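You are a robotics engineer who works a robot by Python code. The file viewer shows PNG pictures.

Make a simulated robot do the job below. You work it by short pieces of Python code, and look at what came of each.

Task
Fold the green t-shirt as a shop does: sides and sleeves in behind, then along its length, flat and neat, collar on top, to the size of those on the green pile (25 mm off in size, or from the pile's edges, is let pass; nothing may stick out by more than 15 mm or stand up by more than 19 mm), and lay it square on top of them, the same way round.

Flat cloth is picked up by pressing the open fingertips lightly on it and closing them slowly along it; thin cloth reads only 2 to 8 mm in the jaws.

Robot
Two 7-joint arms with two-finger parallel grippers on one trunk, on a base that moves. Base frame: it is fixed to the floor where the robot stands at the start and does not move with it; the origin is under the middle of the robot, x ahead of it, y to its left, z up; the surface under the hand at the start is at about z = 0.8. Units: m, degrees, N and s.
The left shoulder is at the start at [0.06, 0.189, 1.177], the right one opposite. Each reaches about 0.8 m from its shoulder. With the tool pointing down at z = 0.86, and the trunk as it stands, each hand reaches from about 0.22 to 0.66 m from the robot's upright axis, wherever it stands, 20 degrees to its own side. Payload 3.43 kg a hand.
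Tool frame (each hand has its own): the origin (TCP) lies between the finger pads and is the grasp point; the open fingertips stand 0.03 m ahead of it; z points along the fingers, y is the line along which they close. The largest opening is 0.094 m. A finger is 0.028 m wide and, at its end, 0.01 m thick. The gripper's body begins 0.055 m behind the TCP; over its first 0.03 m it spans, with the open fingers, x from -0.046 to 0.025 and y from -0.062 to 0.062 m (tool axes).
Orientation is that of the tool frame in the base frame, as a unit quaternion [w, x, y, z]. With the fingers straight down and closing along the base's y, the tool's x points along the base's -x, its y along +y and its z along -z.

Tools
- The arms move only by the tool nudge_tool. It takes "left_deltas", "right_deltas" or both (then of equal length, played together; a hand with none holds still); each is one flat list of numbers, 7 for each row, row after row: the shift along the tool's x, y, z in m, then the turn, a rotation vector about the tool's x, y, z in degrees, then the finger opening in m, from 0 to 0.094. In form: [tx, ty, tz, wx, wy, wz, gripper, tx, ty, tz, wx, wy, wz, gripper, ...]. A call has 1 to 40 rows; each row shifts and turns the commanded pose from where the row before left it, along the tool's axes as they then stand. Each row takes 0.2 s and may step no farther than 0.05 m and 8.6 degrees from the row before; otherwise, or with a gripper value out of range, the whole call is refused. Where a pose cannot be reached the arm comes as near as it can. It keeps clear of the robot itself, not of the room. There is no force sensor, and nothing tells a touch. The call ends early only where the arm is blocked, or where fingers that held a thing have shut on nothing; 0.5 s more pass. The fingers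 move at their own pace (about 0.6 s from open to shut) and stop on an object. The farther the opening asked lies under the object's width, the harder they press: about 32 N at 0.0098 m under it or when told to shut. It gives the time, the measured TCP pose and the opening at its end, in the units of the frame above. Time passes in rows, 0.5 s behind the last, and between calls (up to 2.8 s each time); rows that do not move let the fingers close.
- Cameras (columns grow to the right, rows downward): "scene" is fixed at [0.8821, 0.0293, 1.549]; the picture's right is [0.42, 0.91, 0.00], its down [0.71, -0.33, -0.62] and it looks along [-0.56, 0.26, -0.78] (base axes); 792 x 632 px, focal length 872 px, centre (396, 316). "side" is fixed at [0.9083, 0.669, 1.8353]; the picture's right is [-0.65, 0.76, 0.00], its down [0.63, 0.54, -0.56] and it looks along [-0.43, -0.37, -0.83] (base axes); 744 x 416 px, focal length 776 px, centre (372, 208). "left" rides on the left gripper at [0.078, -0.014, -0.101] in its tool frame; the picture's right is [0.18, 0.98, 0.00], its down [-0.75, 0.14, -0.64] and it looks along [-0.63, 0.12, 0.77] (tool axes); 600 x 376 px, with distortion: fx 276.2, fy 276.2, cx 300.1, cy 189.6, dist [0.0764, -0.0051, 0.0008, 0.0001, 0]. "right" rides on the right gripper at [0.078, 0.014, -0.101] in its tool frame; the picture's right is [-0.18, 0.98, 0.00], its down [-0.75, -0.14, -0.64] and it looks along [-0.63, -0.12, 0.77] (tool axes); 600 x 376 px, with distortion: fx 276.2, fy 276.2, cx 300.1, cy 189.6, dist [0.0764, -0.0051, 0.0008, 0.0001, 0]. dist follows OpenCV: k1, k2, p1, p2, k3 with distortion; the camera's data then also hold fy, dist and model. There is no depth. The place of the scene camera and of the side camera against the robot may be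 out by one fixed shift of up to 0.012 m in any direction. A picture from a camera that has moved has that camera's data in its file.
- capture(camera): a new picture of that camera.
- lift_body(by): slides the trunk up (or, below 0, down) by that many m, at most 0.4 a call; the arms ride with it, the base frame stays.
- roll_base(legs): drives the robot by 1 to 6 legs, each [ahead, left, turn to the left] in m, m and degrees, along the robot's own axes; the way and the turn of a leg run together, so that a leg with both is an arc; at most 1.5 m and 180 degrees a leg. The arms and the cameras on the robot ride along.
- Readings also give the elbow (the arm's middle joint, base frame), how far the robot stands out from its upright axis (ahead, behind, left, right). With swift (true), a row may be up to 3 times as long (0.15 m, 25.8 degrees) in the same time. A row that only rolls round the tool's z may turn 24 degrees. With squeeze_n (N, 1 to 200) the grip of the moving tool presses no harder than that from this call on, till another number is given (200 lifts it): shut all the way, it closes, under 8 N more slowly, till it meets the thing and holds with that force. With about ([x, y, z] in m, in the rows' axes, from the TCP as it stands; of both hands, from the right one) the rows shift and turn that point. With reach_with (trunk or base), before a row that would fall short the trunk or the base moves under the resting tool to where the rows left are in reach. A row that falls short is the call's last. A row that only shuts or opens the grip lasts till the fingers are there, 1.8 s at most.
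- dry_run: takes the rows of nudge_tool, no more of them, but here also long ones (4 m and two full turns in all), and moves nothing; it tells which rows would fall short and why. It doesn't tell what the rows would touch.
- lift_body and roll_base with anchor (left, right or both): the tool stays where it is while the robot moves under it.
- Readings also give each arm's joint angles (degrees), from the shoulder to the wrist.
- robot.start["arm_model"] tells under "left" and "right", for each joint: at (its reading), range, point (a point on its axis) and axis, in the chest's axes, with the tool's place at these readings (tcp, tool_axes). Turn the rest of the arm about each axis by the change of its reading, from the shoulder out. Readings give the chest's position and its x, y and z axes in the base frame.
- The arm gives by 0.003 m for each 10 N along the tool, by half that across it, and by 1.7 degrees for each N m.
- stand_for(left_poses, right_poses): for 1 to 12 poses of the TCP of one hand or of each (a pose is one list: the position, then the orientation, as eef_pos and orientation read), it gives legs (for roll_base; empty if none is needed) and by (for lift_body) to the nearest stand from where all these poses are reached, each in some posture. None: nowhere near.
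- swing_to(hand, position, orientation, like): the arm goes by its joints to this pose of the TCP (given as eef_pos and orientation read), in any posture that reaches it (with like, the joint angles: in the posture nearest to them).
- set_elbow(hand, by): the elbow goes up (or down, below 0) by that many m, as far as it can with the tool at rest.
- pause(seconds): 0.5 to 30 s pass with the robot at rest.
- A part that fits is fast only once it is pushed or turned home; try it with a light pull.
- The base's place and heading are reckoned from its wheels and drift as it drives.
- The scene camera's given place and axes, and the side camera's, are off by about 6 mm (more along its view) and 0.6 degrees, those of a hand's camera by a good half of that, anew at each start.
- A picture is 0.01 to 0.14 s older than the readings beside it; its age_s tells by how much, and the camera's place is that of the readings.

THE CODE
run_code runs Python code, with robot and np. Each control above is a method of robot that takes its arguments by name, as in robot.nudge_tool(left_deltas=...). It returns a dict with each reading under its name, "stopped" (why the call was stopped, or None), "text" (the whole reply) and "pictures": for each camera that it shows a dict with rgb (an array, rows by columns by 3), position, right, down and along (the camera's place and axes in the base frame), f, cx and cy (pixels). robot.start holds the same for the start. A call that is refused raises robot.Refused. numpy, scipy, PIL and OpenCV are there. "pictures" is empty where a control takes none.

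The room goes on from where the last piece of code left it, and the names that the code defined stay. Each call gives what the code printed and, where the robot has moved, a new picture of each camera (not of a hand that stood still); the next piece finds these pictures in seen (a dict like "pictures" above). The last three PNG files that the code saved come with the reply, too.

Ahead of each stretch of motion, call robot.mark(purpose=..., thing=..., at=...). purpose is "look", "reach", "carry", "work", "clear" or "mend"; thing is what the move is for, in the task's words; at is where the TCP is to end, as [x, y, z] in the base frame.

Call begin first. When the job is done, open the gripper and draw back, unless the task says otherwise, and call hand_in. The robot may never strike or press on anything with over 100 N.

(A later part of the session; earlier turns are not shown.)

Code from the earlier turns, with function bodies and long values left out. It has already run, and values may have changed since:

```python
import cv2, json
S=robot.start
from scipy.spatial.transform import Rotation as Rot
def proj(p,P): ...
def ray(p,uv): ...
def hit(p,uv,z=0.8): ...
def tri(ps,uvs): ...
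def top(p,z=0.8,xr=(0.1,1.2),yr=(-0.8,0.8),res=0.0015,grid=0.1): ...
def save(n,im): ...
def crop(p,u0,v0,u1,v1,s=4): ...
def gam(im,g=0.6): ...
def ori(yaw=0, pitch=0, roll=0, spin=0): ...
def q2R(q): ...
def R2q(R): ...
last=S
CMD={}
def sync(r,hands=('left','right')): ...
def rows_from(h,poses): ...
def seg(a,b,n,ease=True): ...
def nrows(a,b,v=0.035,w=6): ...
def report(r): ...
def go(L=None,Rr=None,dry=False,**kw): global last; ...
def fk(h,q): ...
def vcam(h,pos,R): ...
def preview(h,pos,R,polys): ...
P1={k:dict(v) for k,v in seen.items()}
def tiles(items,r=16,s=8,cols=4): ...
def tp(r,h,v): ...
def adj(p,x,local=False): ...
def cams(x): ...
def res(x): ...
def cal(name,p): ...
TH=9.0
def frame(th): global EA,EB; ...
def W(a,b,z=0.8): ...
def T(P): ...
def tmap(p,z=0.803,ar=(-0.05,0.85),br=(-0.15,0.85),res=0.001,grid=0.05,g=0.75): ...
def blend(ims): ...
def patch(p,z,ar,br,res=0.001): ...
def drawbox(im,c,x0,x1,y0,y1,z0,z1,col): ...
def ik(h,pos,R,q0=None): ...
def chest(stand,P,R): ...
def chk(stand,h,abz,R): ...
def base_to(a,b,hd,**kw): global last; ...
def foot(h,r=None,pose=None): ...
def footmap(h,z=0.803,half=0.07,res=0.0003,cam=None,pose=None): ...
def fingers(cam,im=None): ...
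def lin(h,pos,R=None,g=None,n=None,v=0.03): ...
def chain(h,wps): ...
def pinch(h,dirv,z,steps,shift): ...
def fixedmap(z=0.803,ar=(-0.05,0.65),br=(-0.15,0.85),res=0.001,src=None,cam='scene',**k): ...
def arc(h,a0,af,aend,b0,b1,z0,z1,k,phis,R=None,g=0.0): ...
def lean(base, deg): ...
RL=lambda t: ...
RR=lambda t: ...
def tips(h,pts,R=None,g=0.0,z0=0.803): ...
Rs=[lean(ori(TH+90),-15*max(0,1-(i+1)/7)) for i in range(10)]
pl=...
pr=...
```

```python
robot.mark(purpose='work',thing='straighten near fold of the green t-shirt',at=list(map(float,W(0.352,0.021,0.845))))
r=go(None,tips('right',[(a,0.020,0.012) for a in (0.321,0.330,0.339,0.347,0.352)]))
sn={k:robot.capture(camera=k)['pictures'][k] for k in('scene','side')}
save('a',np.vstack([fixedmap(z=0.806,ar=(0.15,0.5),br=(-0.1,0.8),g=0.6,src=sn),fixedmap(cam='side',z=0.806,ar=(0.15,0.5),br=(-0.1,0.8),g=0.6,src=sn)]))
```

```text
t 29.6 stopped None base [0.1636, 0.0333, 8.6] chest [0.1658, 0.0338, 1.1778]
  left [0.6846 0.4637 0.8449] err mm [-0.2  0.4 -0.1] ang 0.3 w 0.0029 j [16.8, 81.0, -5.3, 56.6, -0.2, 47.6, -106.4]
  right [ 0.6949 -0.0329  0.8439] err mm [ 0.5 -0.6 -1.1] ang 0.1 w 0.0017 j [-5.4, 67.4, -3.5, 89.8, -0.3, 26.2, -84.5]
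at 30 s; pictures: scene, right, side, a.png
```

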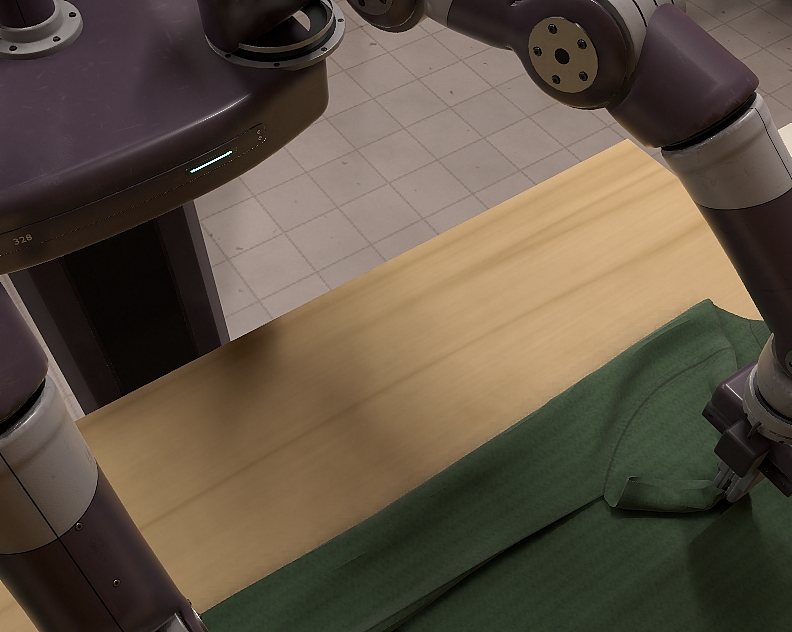

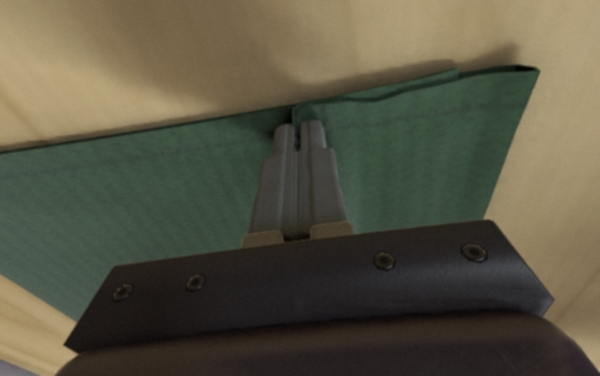

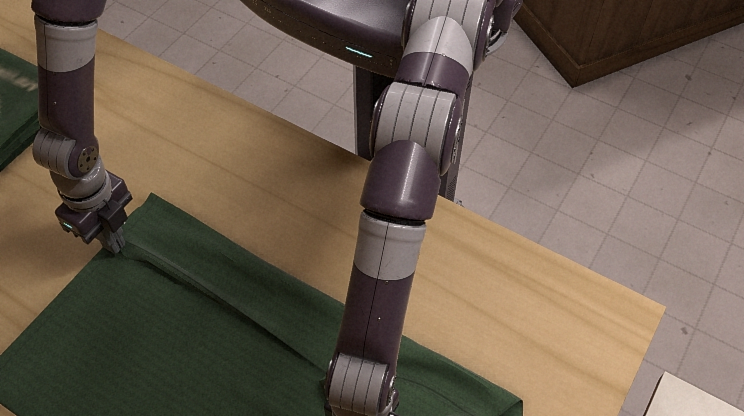

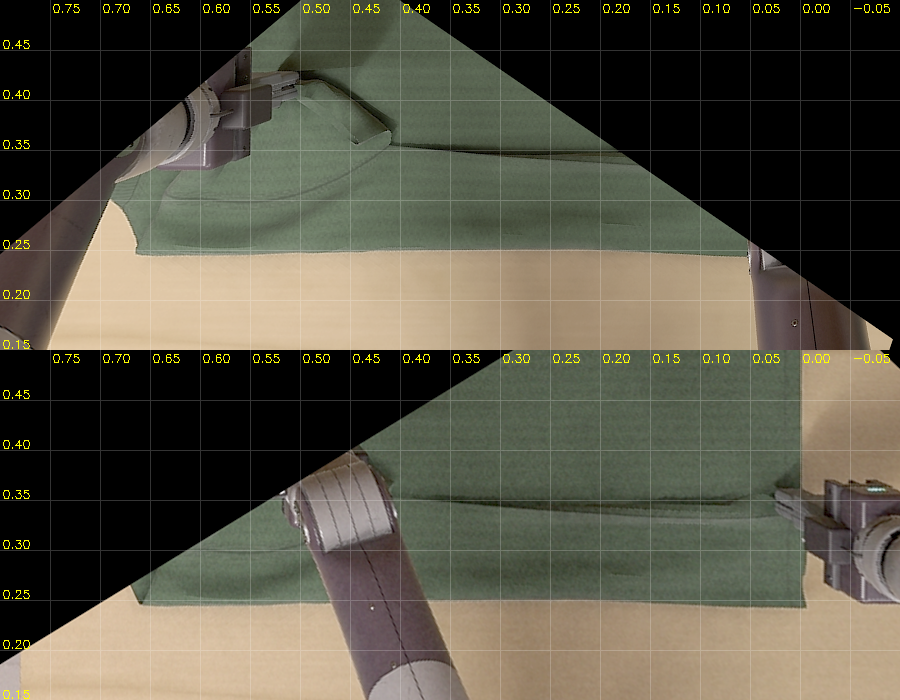

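```python
robot.mark(purpose='clear',thing='near side of the green t-shirt',at=list(map(float,W(0.43,0.50,0.94))))
L=chain('left',[(W(0.424,0.511,0.846),None,0.02,1),(W(0.432,0.511,0.85),None,0.036,1),(W(0.438,0.511,0.86),None,0.04,1),(W(0.435,0.505,0.93),None,0.04,3)])
Rr=chain('right',[(W(0.356,0.02,0.846),None,0.02,1),(W(0.364,0.02,0.85),None,0.036,1),(W(0.372,0.02,0.86),None,0.04,1),(W(0.385,0.02,0.93),None,0.04,3)])
r=go(L,Rr)
```

```text
t 32.1 stopped None base [0.1636, 0.0333, 8.6] chest [0.1659, 0.0338, 1.1778]
  left [0.6998 0.4621 0.907 ] err mm [ -0.7   2.4 -23. ] ang 0.3 w 0.04 j [16.0, 75.9, -7.3, 56.7, -0.1, 54.8, -105.7]
  right [ 0.7277 -0.0268  0.9284] err mm [ 0.7  0.3 -1.6] ang 0.3 w 0.04 j [-5.2, 61.3, -7.5, 86.1, -0.2, 40.1, -84.9]
at 32 s; pictures: scene, right, left, side
```

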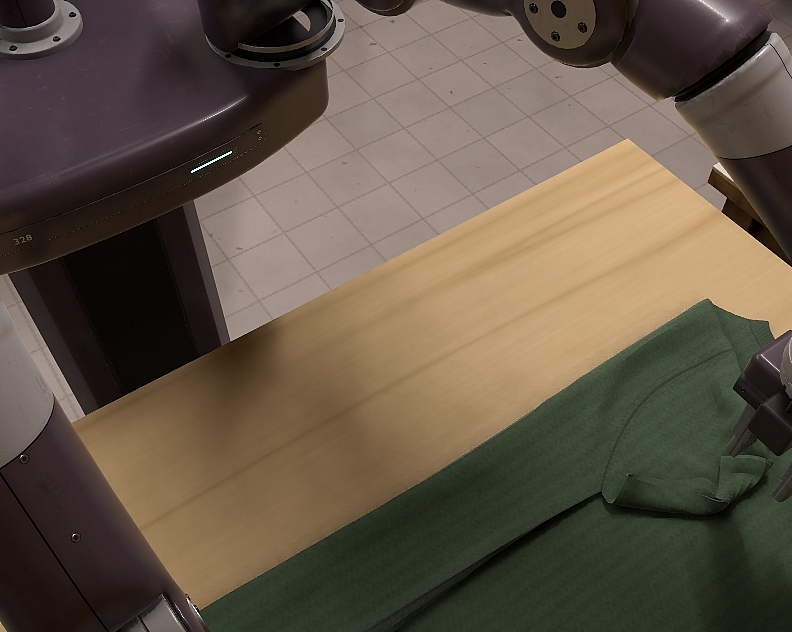

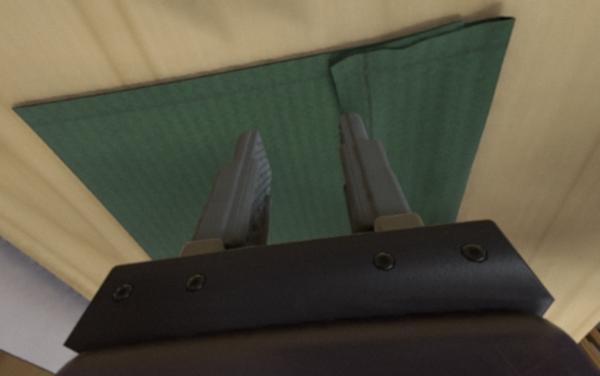

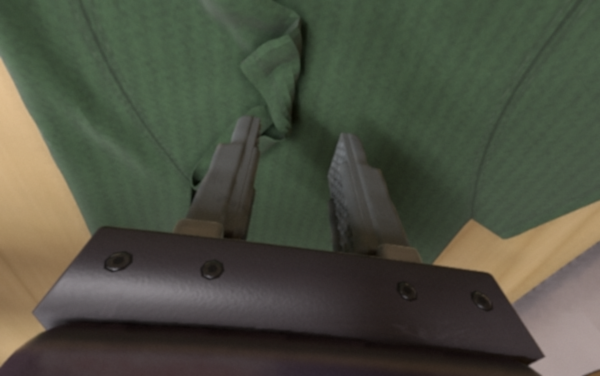

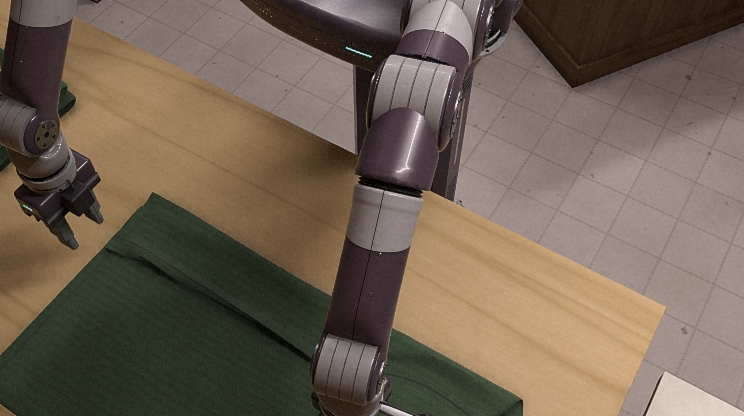

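```python
print(r['text'][:400])
sync(r,('left',))
P6={k:dict(v) for k,v in seen.items()}
save('a',gam(crop(seen['scene'],570,290,792,540,4),0.55))
save('b',gam(crop(seen['left'],120,0,380,230,4),0.6))
save('c',np.hstack([tmap(cal('scene',seen['scene']),z=0.812,ar=(0.22,0.52),br=(0.38,0.7),res=0.0006,g=0.55),tmap(seen['left'],z=0.812,ar=(0.22,0.52),br=(0.38,0.7),res=0.0006,g=0.55)]))
```

```text
time: 32.1
left_eef_pos: [0.6998, 0.4621, 0.907]
left_orientation: [-0.002, 0.649, 0.761, -0.002]
left_width: 0.04
left_joint angles: [16.0, 75.9, -7.3, 56.7, -0.1, 54.8, -105.7]
left_elbow: [0.479, 0.3601, 1.242]
left hand out of reach, approached as far as the arm can: row 6 (row 6: joint 6 at its end (1 is at the shoulder); short by 0.022 m and 0.0 degrees)
right_eef_pos: [0.7277, -0.0268, 0.92
at 32 s; pictures: a.png, b.png, c.png
```

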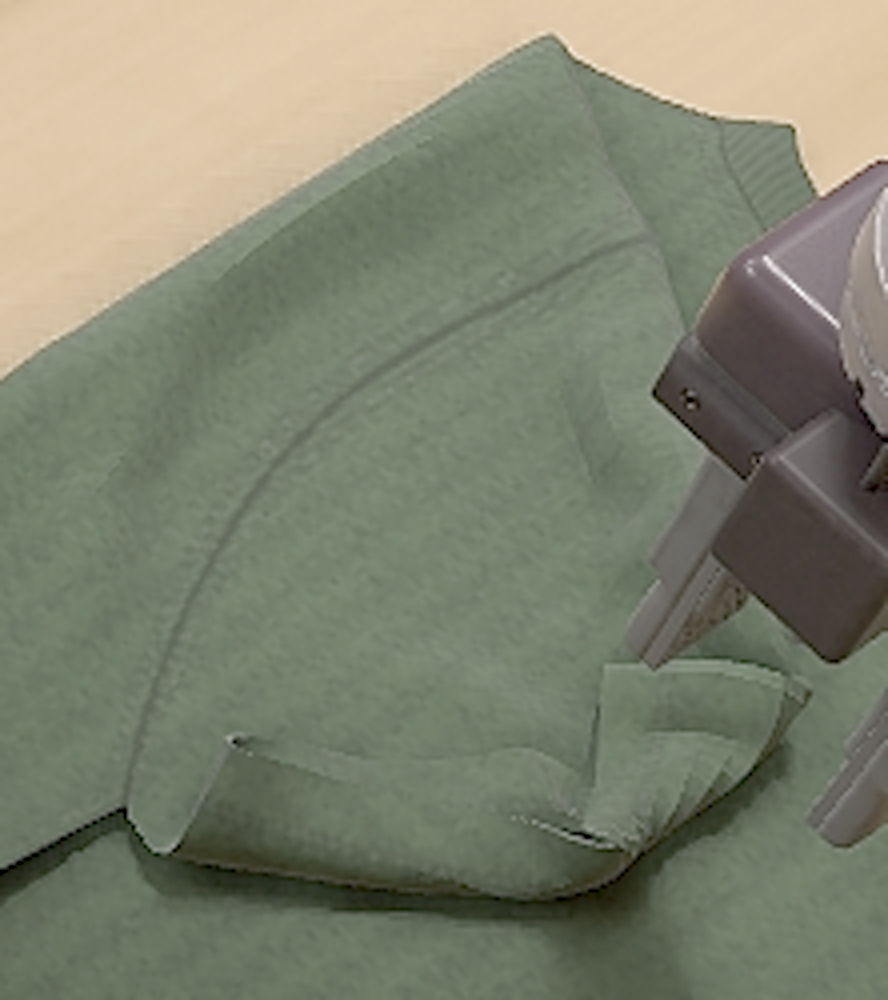

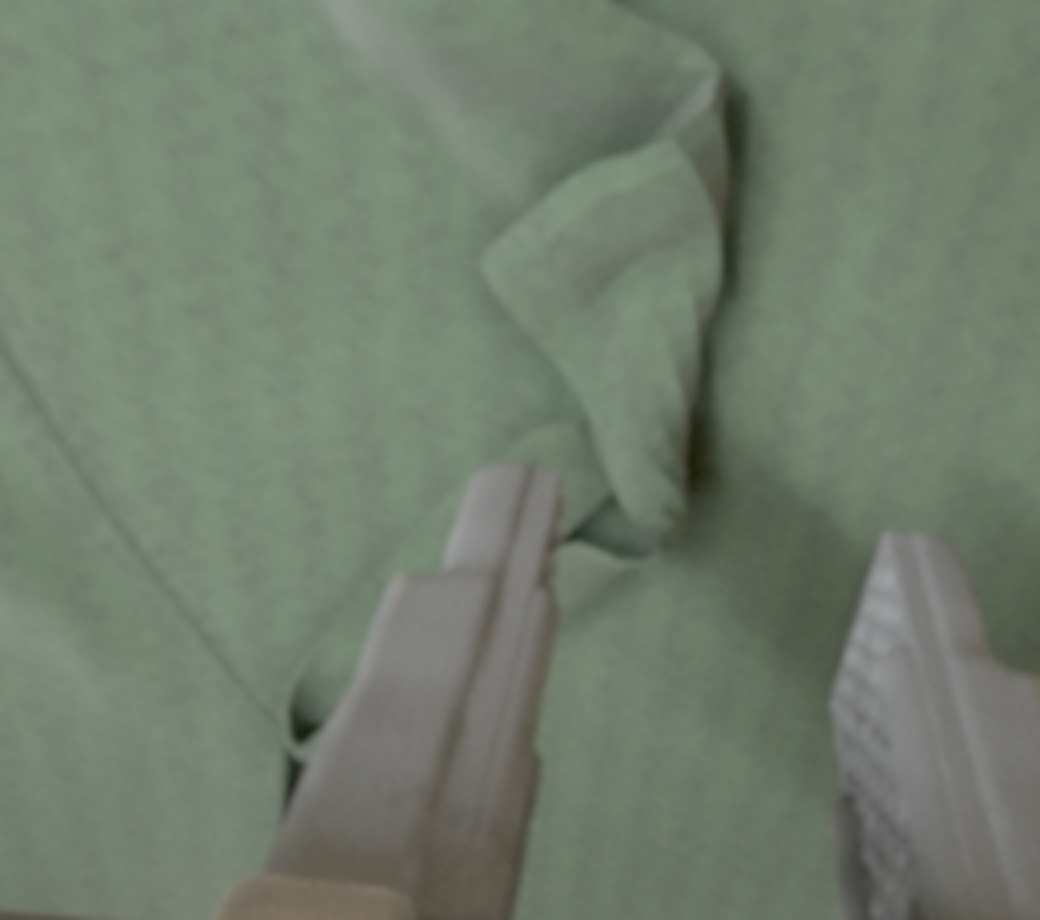

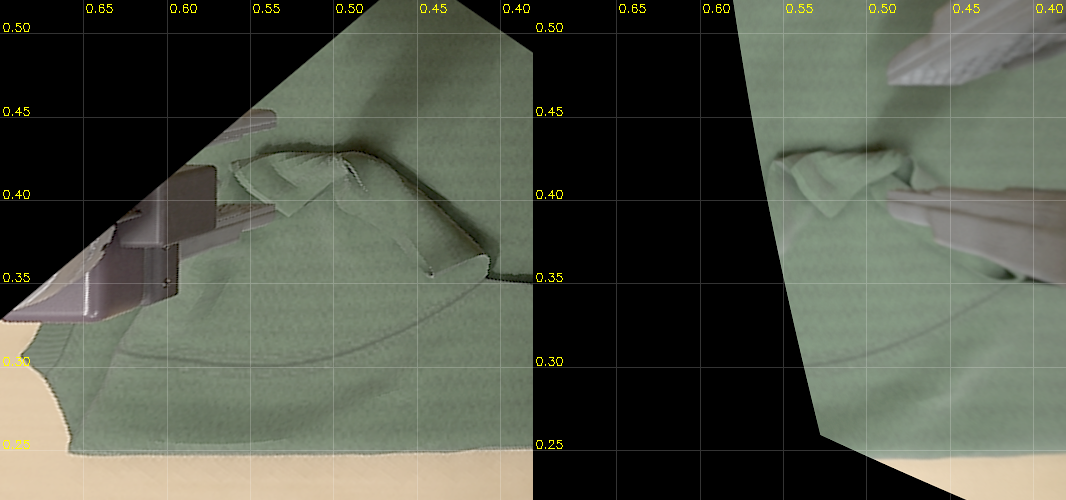

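```python
cs=cal('scene',seen['scene']); cl=seen['left']
for nm,a,b in(('low corner',(570+237/4,290+740/4),(120+300/4,745/4)),('tip',(570+605/4,290+665/4),(120+485/4,265/4)),('top bend',(570+808/4,290+690/4),(120+718/4,65/4)),('mid',(570+635/4,290+850/4),(120+665/4,545/4))):
    a=np.array(a)-0.4;b=np.array(b)-0.4
    X,e=tri([cs,cl],[a,b]); print(nm,np.round(T(X),4),e)
def sweep(cams,ar,br,zs,res=0.001,win=15):
    best=None
    sc=[]
    for z in zs:
        I=[]
        for c in cams:
            g=tmap(c,z=z,ar=ar,br=br,res=res,grid=0,g=1)[...,1].astype(np.float32)
            g=cv2.GaussianBlur(g,(0,0),1.2); m=cv2.GaussianBlur(g,(0,0),win/3); g=g-m
            g/=np.sqrt(cv2.GaussianBlur(g*g,(0,0),win/3)+0.05); I.append(g)
        s=sum(cv2.GaussianBlur(I[i]*I[j],(0,0),win/2) for i in range(len(I)) for j in range(i))/(len(I)*(len(I)-1)/2)
        sc.append(s)
    sc=np.array(sc); return np.array(zs)[sc.argmax(0)],sc.max(0)
zs=np.arange(0.795,0.835,0.001)
Z,Sc=sweep([cs,cl],(0.25,0.47),(0.42,0.56),zs)
np.set_printoptions(linewidth=200)
print(np.where(Sc>0.35,np.round((Z-0.8)*1000),-99)[::12,::12].astype(int))
```

```text
low corner [0.3617 0.4301 0.8346] [array([0., 0.]), array([ 0., -0.])]
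tip [0.3914 0.5236 0.8174] [array([-0.1, -0.1]), array([0.2, 0. ])]
top bend [0.4232 0.5571 0.8179] [array([0.2, 0.2]), array([-0.4,  0.1])]
mid [0.4286 0.4862 0.8295] [array([-1.6, -1.3]), array([ 2.3, -0. ])]
[[-99 -99  17   2   3   3   3   3   3   3   4   4]
 [ -5 -99 -99   2   3   3   3   3   4   4   4   4]
 [-99 -99   1   3   3   3   3   4   4   4   4   4]
 [  1   1   6  11   8   8   8   8   5   4   4   4]
 [ 25  -2  -2  17  16  18  21 -99   9   8   4   4]
 [ 24  25  23  17  17  17  18 -99 -99   9 -99 -99]
 [-99 -99  21  18  18  17 -99 -99 -99 -99 -99 -99]
 [-99 -99 -99  17  16  16 -99 -99 -99 -99 -99 -99]
 [-99 -99   7   7   8   9   9   9  13 -99 -99 -99]
 [ 24 -99  20   7   7   8   8   8  17  22 -99 -99]
 [-99 -99  20  19   7   7   8   8  17  13  10 -99]
 [-99 -99 -99   7   7   7   8   8   8   9  10  10]
 [-99 -99 -99   7   7   7   8   8   9   9  10  10]
 [-99 -99 -99   8   8  10  10   9   9  10  13  16]
 [-99 -99 -99  10   9  10  10   9  11  16  16  16]
 [-99 -99 -99 -99   9   9  11  14  20  18  17  17]
 [-99 -99 -99 -99  15  15  19  19  19  18  18  17]
 [-99 -99 -99 -99 -99 -99  19  19  19  18  18  18]
 [-99 -99 -99 -99 -99  11  21  22  21  19  19  20]]
at 32 s; pictures: none, as the robot has not moved
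```

```python
def base_pts(r,pts):
    x,y,h=r['robot x, y, heading']; return Rot.from_euler('z',h,degrees=True).apply(pts)+np.array([x,y,0])
ims=[]
for src,rr in((P1,dict(S)),(seen,last)):
  for cam in('scene','side'):
    c=cal(cam,src[cam]); im=gam(src[cam]['rgb'],0.5).copy()
    for (x,y,col) in((-0.118,0.095,(255,0,0)),(-0.118,-0.095,(255,0,0)),(-0.135,0.115,(0,255,255)),(-0.135,-0.115,(0,255,255))):
        cv2.polylines(im,[np.round(proj(c,base_pts(rr,np.array([[x,y,0.26],[x,y,0.95]])))).astype(np.int32)],False,col,1)
    ims.append(im[:420,:340] if cam=='scene' else np.pad(im[:416,240:580],((0,4),(0,0),(0,0))))
save('a',cv2.resize(np.vstack([np.hstack(ims[:2]),np.hstack(ims[2:])]),None,fx=1.4,fy=1.4))
for st in((0.075,0.31,0,1.177),(0.062,0.33,-10,1.177),(0.055,0.31,-14,1.177)):
    print(st)
    for a in(0.70,0.715,0.73): chk(st,'left',(a,0.505,0.83),ori(TH-90))
    chk(st,'right',(0.615,0.022,0.83),ori(TH+90))
    chk(st,'left',(0.34,0.505,0.84),ori(TH-90))
```

```text
(0.075, 0.31, 0, 1.177)
left (0.7, 0.505, 0.83) q [  1.  93. -12.  43.   0.  55. -91.] err 2.0
left (0.715, 0.505, 0.83) q [  1.  95. -12.  40.   0.  55. -91.] err 9.3
left (0.73, 0.505, 0.83) q [  1.  97. -12.  36.   0.  55. -91.] err 17.0
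right (0.615, 0.022, 0.83) q [  12.   65.   16.   63.   -0.   36. -101.] err 0.0
left (0.34, 0.505, 0.84) q [  2.  40.  34. 126.  -0. -19. -92.] err 0.0
(0.062, 0.33, -10, 1.177)
left (0.7, 0.505, 0.83) q [ 10.  77.  14.  36.   0.  52. -90.] err 0.0
left (0.715, 0.505, 0.83) q [ 10.  93. -12.  44.   0.  55. -90.] err 0.2
left (0.73, 0.505, 0.83) q [ 10.  95. -12.  41.   0.  55. -90.] err 7.5
right (0.615, 0.022, 0.83) q [   2.   77.    9.   46.   -0.   48. -102.] err 0.0
left (0.34, 0.505, 0.84) q [ 10.  40.  35. 128.  -0. -24. -90.] err 0.0
(0.055, 0.31, -14, 1.177)
left (0.7, 0.505, 0.83) q [ 17.  75.  17.  37.   0.  51. -93.] err 0.0
left (0.715, 0.505, 0.83) q [ 17.  84.   5.  36.   0.  55. -93.] err 0.0
left (0.73, 0.505, 0.83) q [ 17.  94. -12.  42.   0.  55. -93.] err 5.4
right (0.615, 0.022, 0.83) q [ -5.  82.  10.  34.  -0.  55. -99.] err 0.0
left (0.34, 0.505, 0.84) q [ 23.  38.  39. 127.  -0. -23. -98.] err 0.0
at 32 s; pictures: a.png
```

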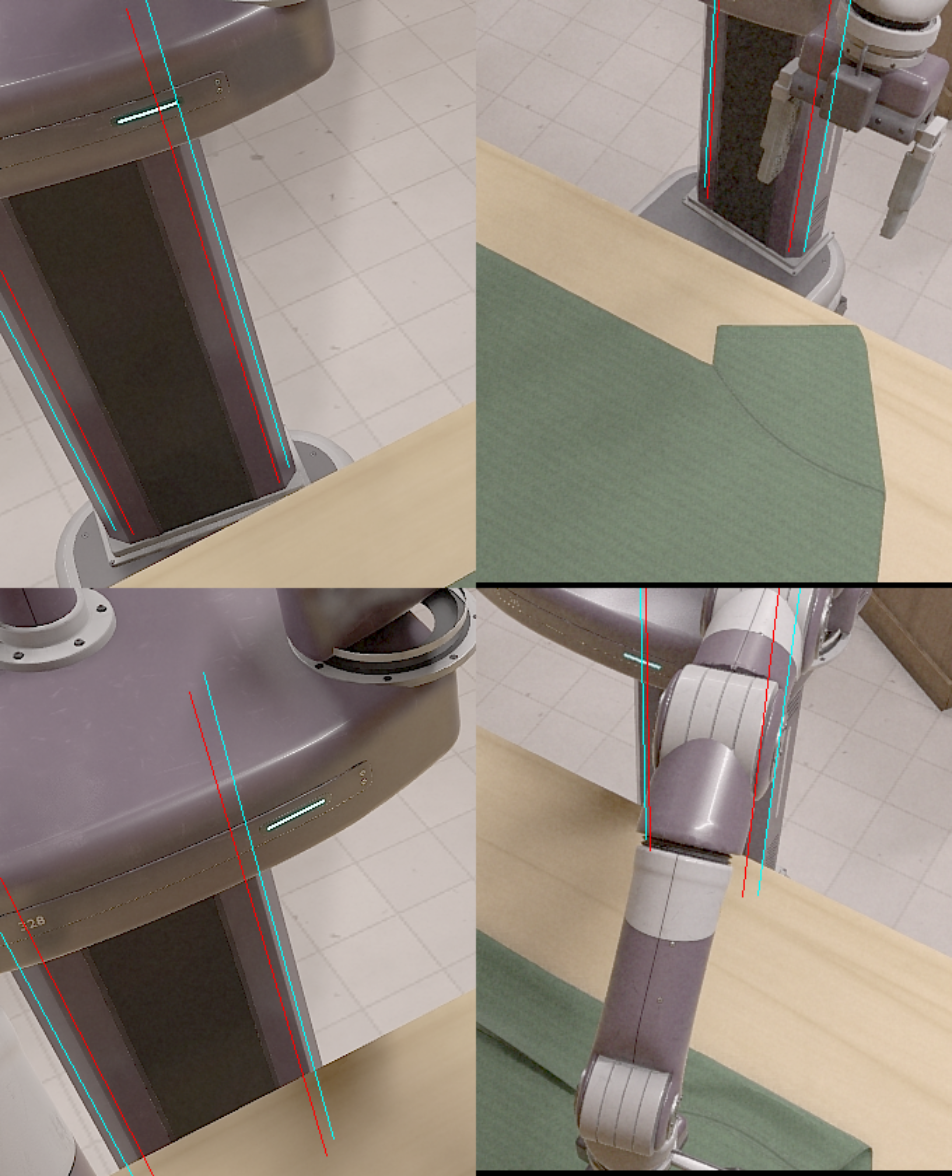

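```python
robot.mark(purpose='reach',thing='near cuff and far hem corner of the green t-shirt',at=list(map(float,W(0.35,0.494,0.87))))
r=base_to(0.063,0.33,-10,anchor='left')
print(r['text'][:300])
for h in('left','right'): print(h,T(last[h+'_eef_pos']))
```

```text
t 38.4 stopped None base [0.3615, 0.2354, -0.5] chest [0.3636, 0.2323, 1.1776]
  left [0.7005 0.4654 0.9079] err mm [0. 0. 0.] ang 0.0 w 0.04 j [10.1, 32.2, 19.8, 125.3, 1.4, 2.4, -91.7]
  right [0.9085 0.0801 0.9284] err mm [0. 0. 0.] ang 0.0 w 0.04 j [-5.2, 61.5, -7.5, 85.9, -0.2, 40.2, -84.9]
stand [0.065  0.3365 0.    ] -9.5
time: 38.4
left_eef_pos: [0.7005, 0.4654, 0.9079]
left_orientation: [0.001, 0.65, 0.76, 0.0]
left_width: 0.04
left_joint angles: [10.1, 32.2, 19.8, 125.3, 1.4, 2.4, -91.7]
left_elbow: [0.6521, 0.458, 1.3829]
right_eef_pos: [0.9085, 0.0801, 0.9284]
right_orientation: [-0.002, -0.704, 0.71, 0.001]
rig
left [0.43584859 0.51062213 0.9079    ]
right [0.58101356 0.09752744 0.9284    ]
at 38 s; pictures: scene, right, left, side
```

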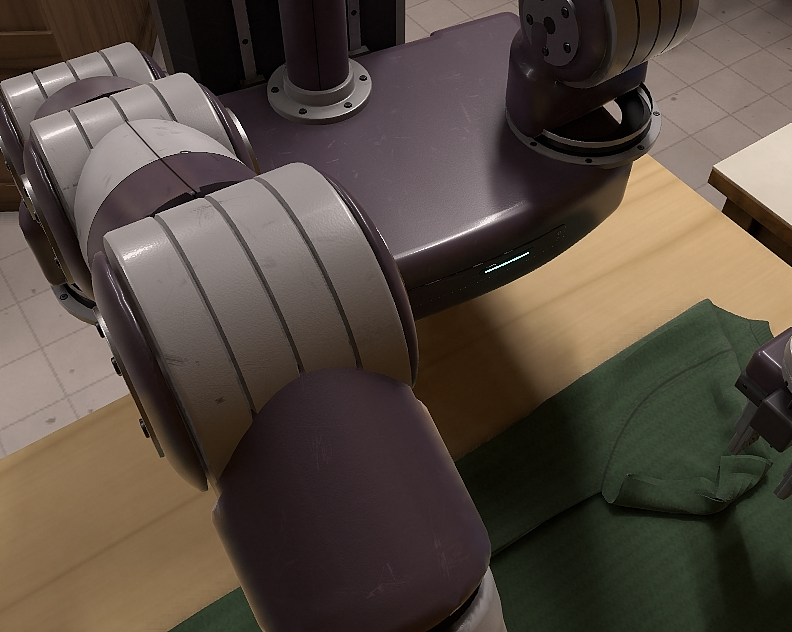

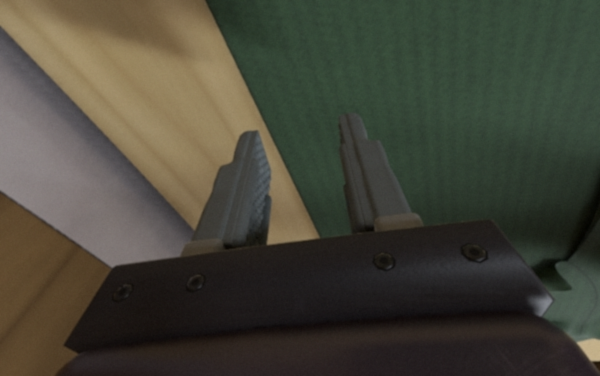

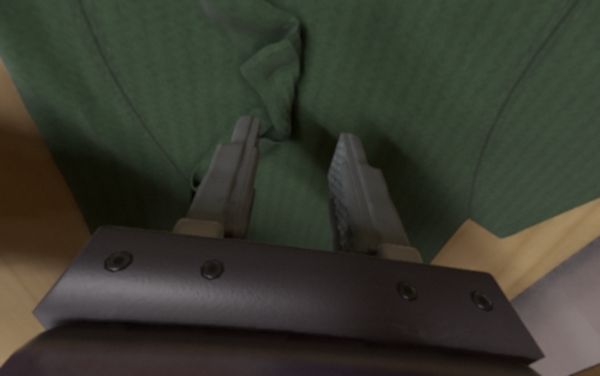

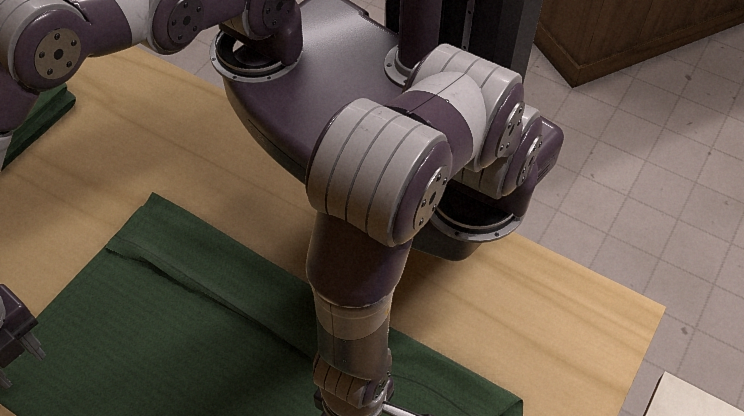

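```python
def shift_between(c1,c2,z,ar,br,res=0.0005):
    f=lambda c:tmap(c,z=z,ar=ar,br=br,res=res,grid=0,g=1)[...,1].astype(np.float32)
    A=f(c1); m=int(0.015/res); B=f(c2)
    hp=lambda g:cv2.GaussianBlur(g,(0,0),1.5)-cv2.GaussianBlur(g,(0,0),10)
    s=cv2.matchTemplate(hp(B),hp(A)[m:-m,m:-m],cv2.TM_CCOEFF_NORMED); i,j=np.unravel_index(s.argmax(),s.shape)
    return (-(i-m)*res,-(j-m)*res,float(s.max()))
print('left now vs before',shift_between(P6['left'],seen['left'],0.804,(0.5,0.62),(0.44,0.56)))
print('left now vs scene',shift_between(cal('scene',seen['scene']),seen['left'],0.808,(0.28,0.37),(0.45,0.545)))
print(T(hit(seen['right'],(206,0),0.803)),T(hit(seen['right'],(320,236),0.803)))
Rb=ori(TH-21)
wps=[(W(0.35,0.494,0.872),Rb,0.064,9),(W(0.343,0.495,0.842),None,None,3),(W(0.36,0.491,0.8395),None,0.066,2),(W(0.475,0.463,0.8385),None,0.094,10),(W(0.50,0.465,0.87),None,None,2)]
L=chain('left',wps); r=go(L,None,dry=True)
```

```text
left now vs before (np.float64(0.0015), np.float64(0.0015), 0.9155765175819397)
left now vs scene (np.float64(0.0005), np.float64(0.0025), 0.9396213293075562)
[0.6220341  0.02579953 0.803     ] [0.62256396 0.27995111 0.803     ]
left hand would fall short: row 9 (row 9: the arm would meet the robot's body; short by 0.011 m and 8.0 degrees; another posture of the arm reaches the last pose; with reach_with the robot looks for a place from which the rows are in reach)
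at 38 s; pictures: scene, side
```

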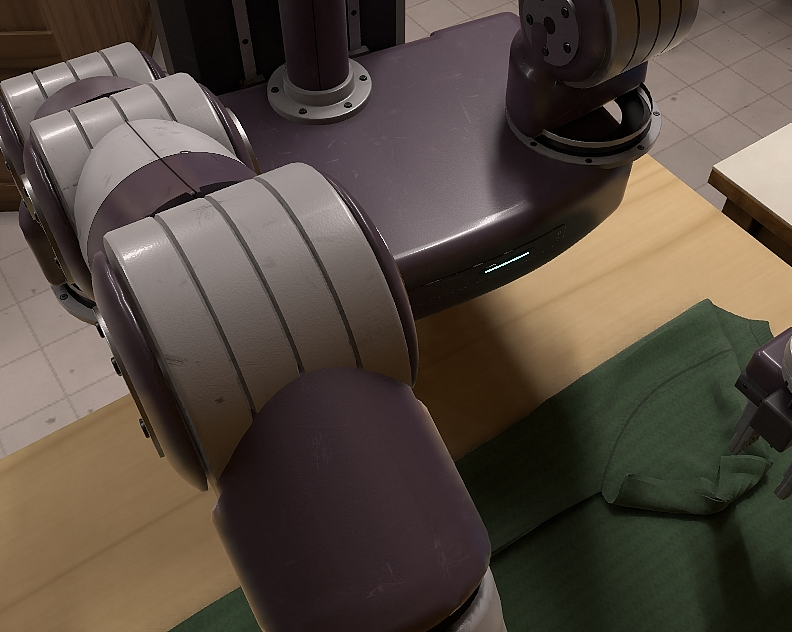

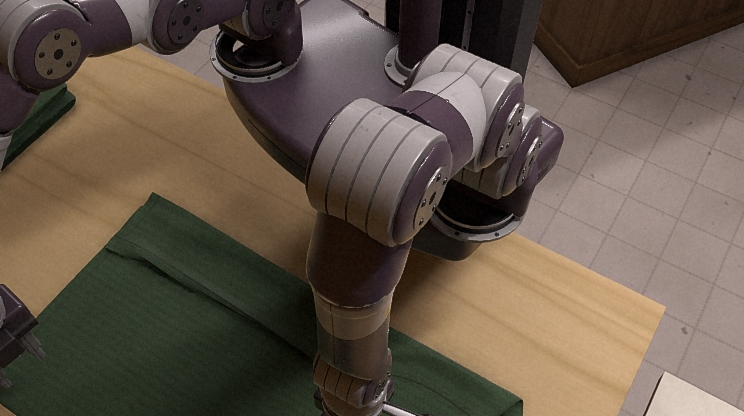

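```python
for yaw in(-21,-30,-38):
    Rb=ori(TH+yaw)
    wps=[(W(0.36,0.496,0.87),ori(TH-48),0.06,6),(W(0.343,0.497,0.843),Rb,0.064,4),(W(0.36,0.493,0.8395),None,0.066,2),(W(0.475,0.465,0.8385),None,0.094,10),(W(0.50,0.467,0.87),None,None,2)]
    L=chain('left',wps); r=go(L,None,dry=True)
```

```text
every row is in reach
every row is in reach
every row is in reach
at 38 s; pictures: scene, side
```

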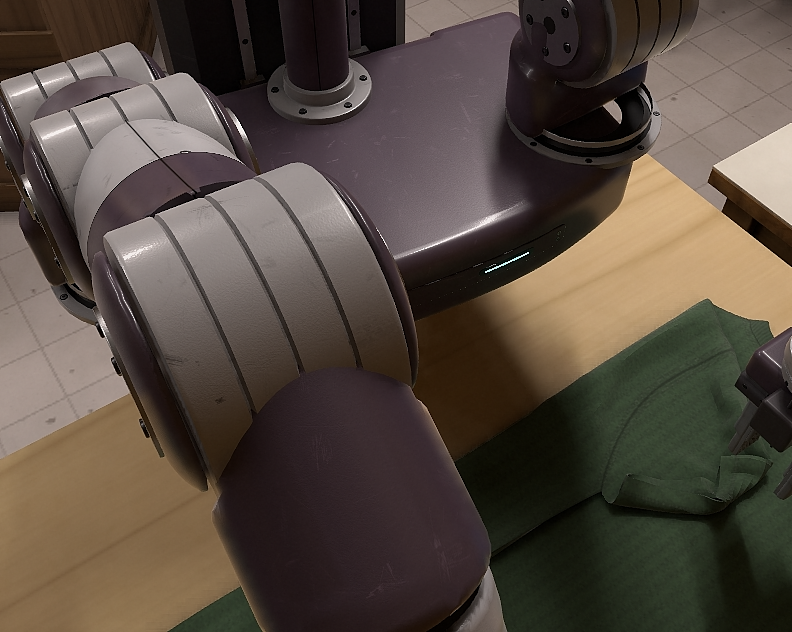

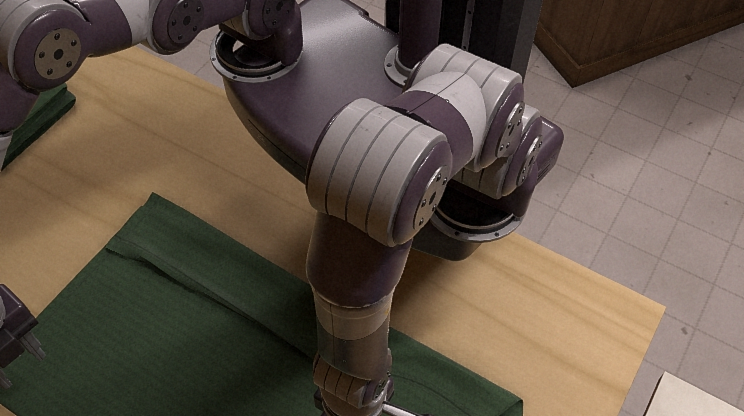

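```python
Rb=ori(TH-24)
wps=[(W(0.36,0.496,0.87),ori(TH-48),0.06,6),(W(0.343,0.497,0.844),Rb,0.064,4),(W(0.358,0.494,0.840),None,0.066,2),(W(0.42,0.479,0.8395),None,0.078,5)]
L=chain('left',wps)
Rr=lin('right',W(0.612,0.022,0.885),ori(TH+90),0.05,n=len(L))
robot.mark(purpose='work',thing='smooth the near cuff of the green t-shirt',at=list(map(float,W(0.475,0.465,0.8385))))
r=go(L,Rr)
```

```text
t 43.5 stopped None base [0.3615, 0.2353, -0.5] chest [0.3638, 0.2318, 1.178]
  left [0.6903 0.4322 0.8391] err mm [ 0.5  0.5 -0.4] ang 0.2 w 0.076 j [3.3, 25.0, 55.0, 100.0, 31.9, -0.2, -49.4]
  right [0.9506 0.0107 0.8854] err mm [-0.3  0.4  0.4] ang 0.3 w 0.049 j [2.7, 75.6, -11.6, 70.2, -0.1, 45.5, -102.1]
at 44 s; pictures: scene, right, left, side
```

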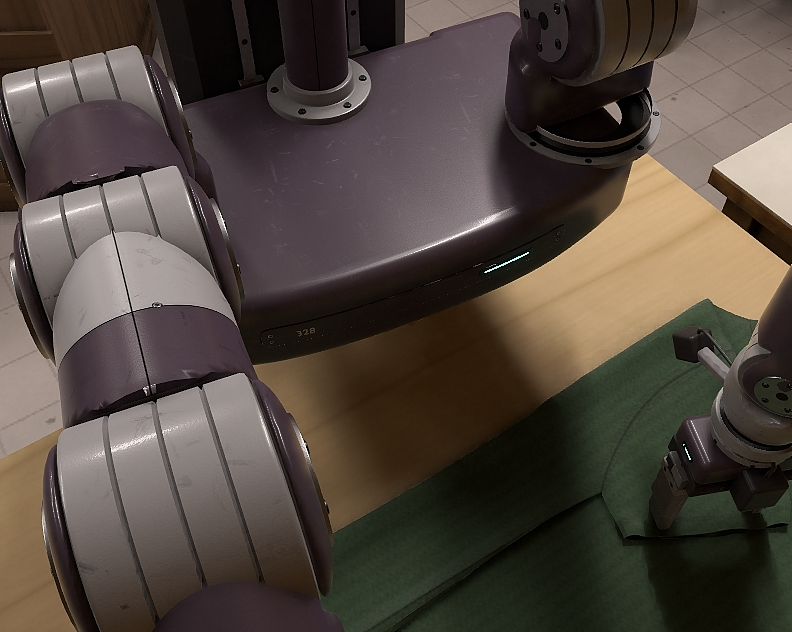

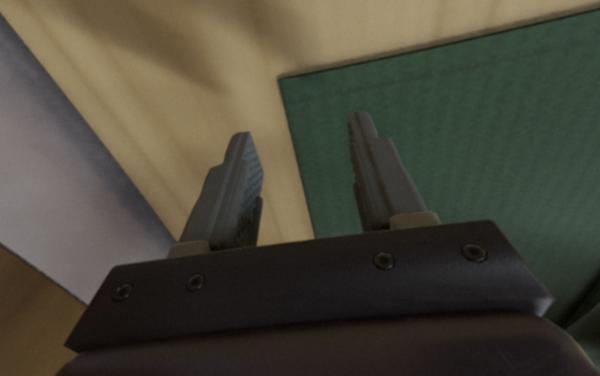

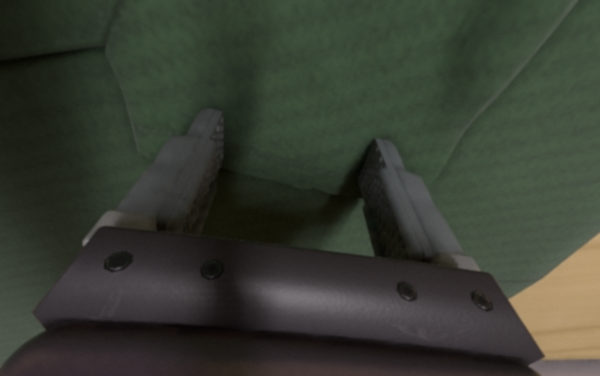

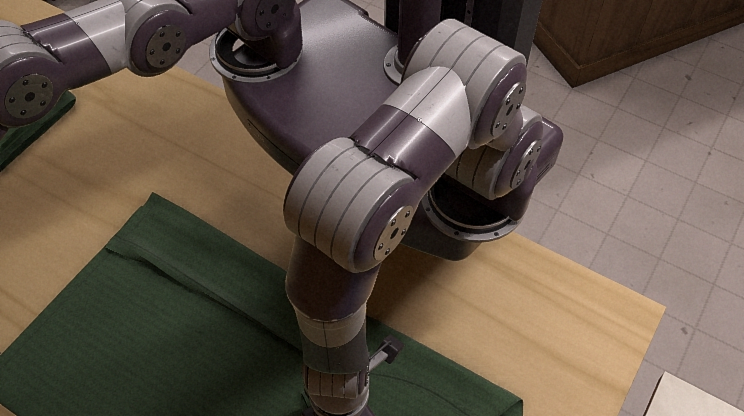

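```python
robot.mark(purpose='reach',thing='far sleeve of the green t-shirt',at=list(map(float,W(0.705,0.5,0.87))))
L=chain('left',[(W(0.44,0.476,0.848),None,None,1),(W(0.48,0.478,0.875),ori(TH-30),0.07,2),(W(0.66,0.495,0.88),ori(TH-78),0.045,7),(W(0.70,0.50,0.872),ori(TH-90),0.04,3)])
r=go(L,None,dry=True)
if 'every row' in r['text']: r=go(L,None)
```

```text
every row is in reach
t 47.1 stopped None base [0.3614, 0.2353, -0.5] chest [0.3647, 0.232, 1.1777]
  left [0.9636 0.4975 0.8713] err mm [ 0.5  1.3 -0.7] ang 0.1 w 0.0389 j [8.9, 83.7, -18.6, 66.3, 0.1, 48.4, -89.2]
  right [0.9508 0.0109 0.8854] err mm [-0.1  0.6  0.4] ang 0.3 w 0.049 j [2.7, 75.4, -11.5, 70.5, -0.1, 45.4, -102.1]
at 47 s; pictures: scene, left, side
```

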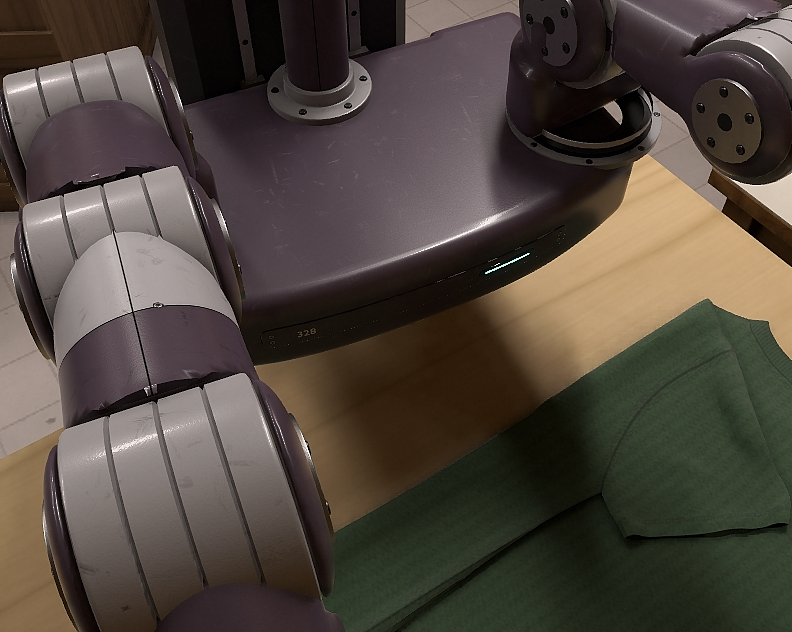

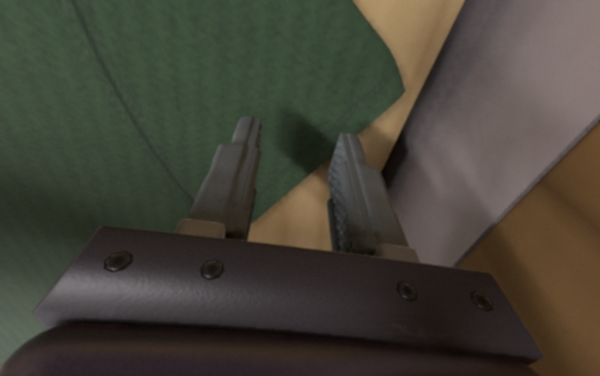

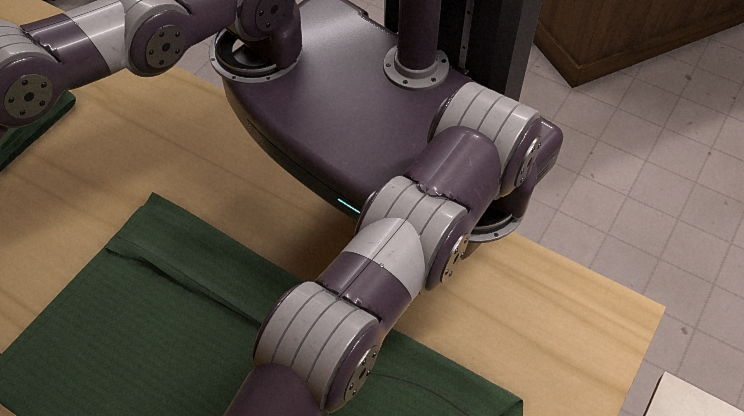

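```python
_cal=cal
def cal(name,p): return _cal(name,p) if name in('scene','side') else p
def footmap(h,z=0.803,half=0.07,res=0.0003,cam=None,pose=None,c=None):
    F=foot(h,pose=pose); c=T(np.mean(F,(0,1))) if c is None else c; ar=(c[0]-half,c[0]+half); br=(c[1]-half,c[1]+half)
    cam=cam or h
    im=tmap(cal(cam,seen[cam]),z=z,ar=ar,br=br,res=res,grid=0.02,g=0.65)
    for f in F:
        t=T(f); cv2.polylines(im,[np.stack([(br[1]-t[:,1])/res,(ar[1]-t[:,0])/res],1).astype(np.int32)],True,(255,0,0),1)
    return im
save('a',np.hstack([footmap('left'),footmap('right')]))
save('b',fixedmap(z=0.808,ar=(0.2,0.6),br=(0.2,0.75),res=0.0007,g=0.55))
P7={k:dict(v) for k,v in seen.items()}
```

```text
at 47 s; pictures: a.png, b.png
```

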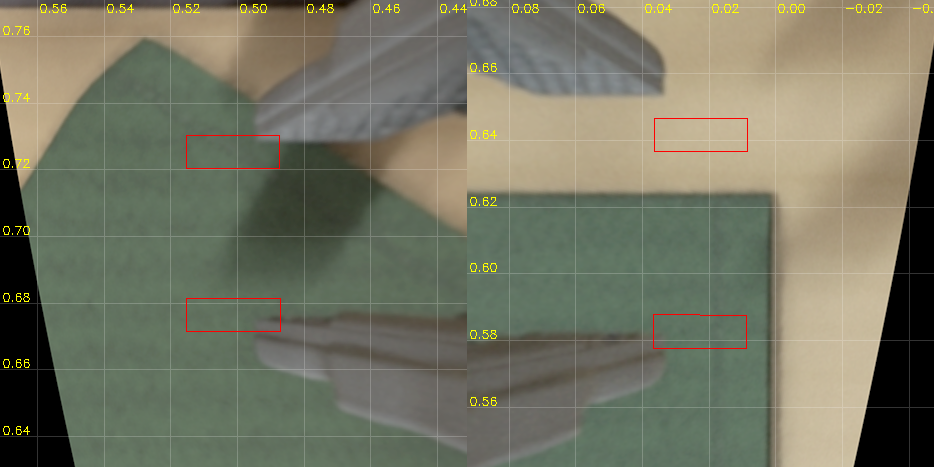

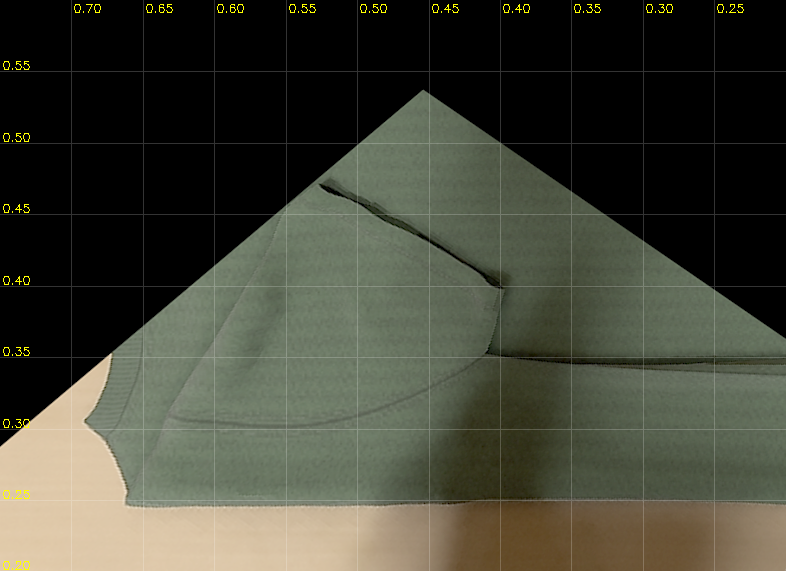

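```python
def tipto(a,b,z,R): return W(a,b,z)-R.apply([0,0,0.03])
RRs=lean(ori(TH+90),-2.5)
L=chain('left',[(W(0.712,0.508,0.845),None,0.042,2),(W(0.713,0.508,0.830),None,None,3)])
Rr=chain('right',[(tipto(0.605,0.024,0.815,RRs),RRs,None,2),(tipto(0.605,0.024,0.7995,RRs),None,None,3)])
robot.mark(purpose='reach',thing='far sleeve and hem corner of the green t-shirt',at=list(map(float,W(0.713,0.508,0.832))))
r=go(L,Rr,dry=True)
if 'every row' in r['text']: r=go(L,Rr)
```

```text
every row is in reach
t 48.5 stopped None base [0.3614, 0.2353, -0.5] chest [0.3637, 0.2317, 1.1781]
  left [0.9759 0.5075 0.8322] err mm [1.3 1.3 2.2] ang 0.3 w 0.0418 j [9.8, 93.3, -18.0, 52.3, 0.1, 52.1, -90.0]
  right [0.9442 0.0116 0.8314] err mm [-0.8  0.2  1.9] ang 0.4 w 0.049 j [2.5, 83.6, -10.3, 62.9, -0.7, 46.0, -101.4]
at 48 s; pictures: scene, right, left, side
```

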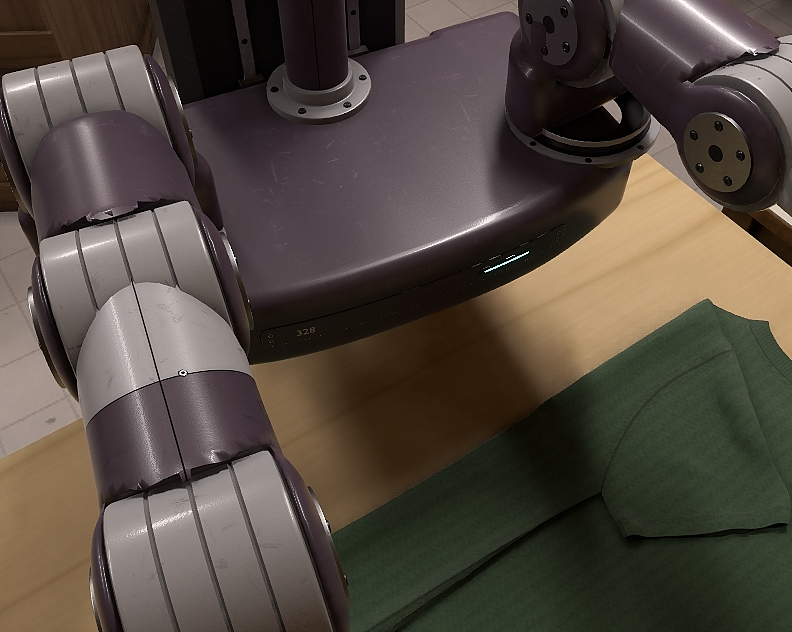

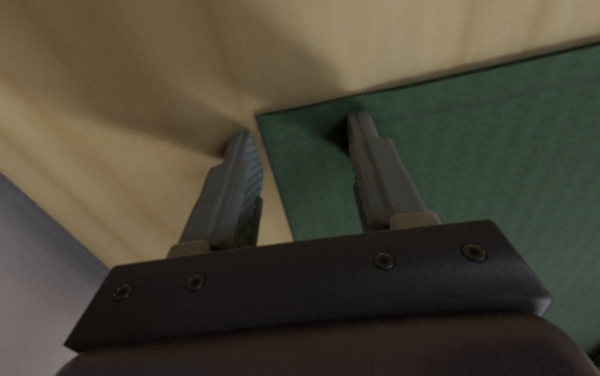

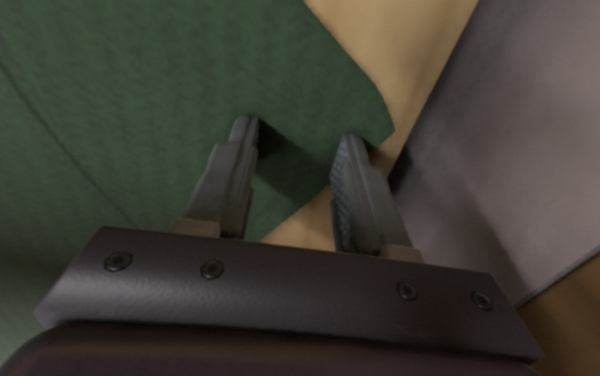

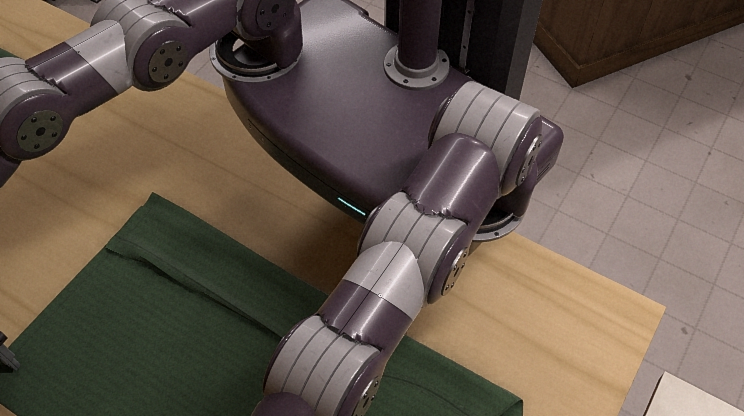

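```python
ws=[0.050,0.046,0.042,0.038,0.034,0.030,0.026]
Rr=[]
for i,w in enumerate(ws):
    wn=ws[min(i+1,len(ws)-1)]; R=lean(ori(TH+90),-(2.5+2.0*(0.05-wn)/0.024))
    Rr.append((tipto(0.605-(0.05-wn)/2-0.001,0.024,0.7992,R),R,w))
wl=[0.042,0.042,0.038,0.034,0.030,0.026,0.022]
L=[(W(0.713-(0.042-wl[min(i+1,6)])/2-0.001*(i>0),0.508,0.830),CMD['left'][1],w) for i,w in enumerate(wl)]
r=go(L,Rr)
```

```text
t 55.1 stopped None base [0.3615, 0.2353, -0.5] chest [0.3637, 0.2318, 1.178]
  left [0.9661 0.5058 0.832 ] err mm [2.3 1.4 2. ] ang 0.5 w 0.0223 j [9.6, 90.0, -17.1, 58.6, -0.3, 48.1, -89.4]
  right [0.9334 0.0097 0.8311] err mm [0.2 0.1 2. ] ang 0.5 w 0.0258 j [2.5, 82.4, -9.6, 64.8, -1.5, 46.3, -100.9]
at 55 s; pictures: scene, right, left, side
```

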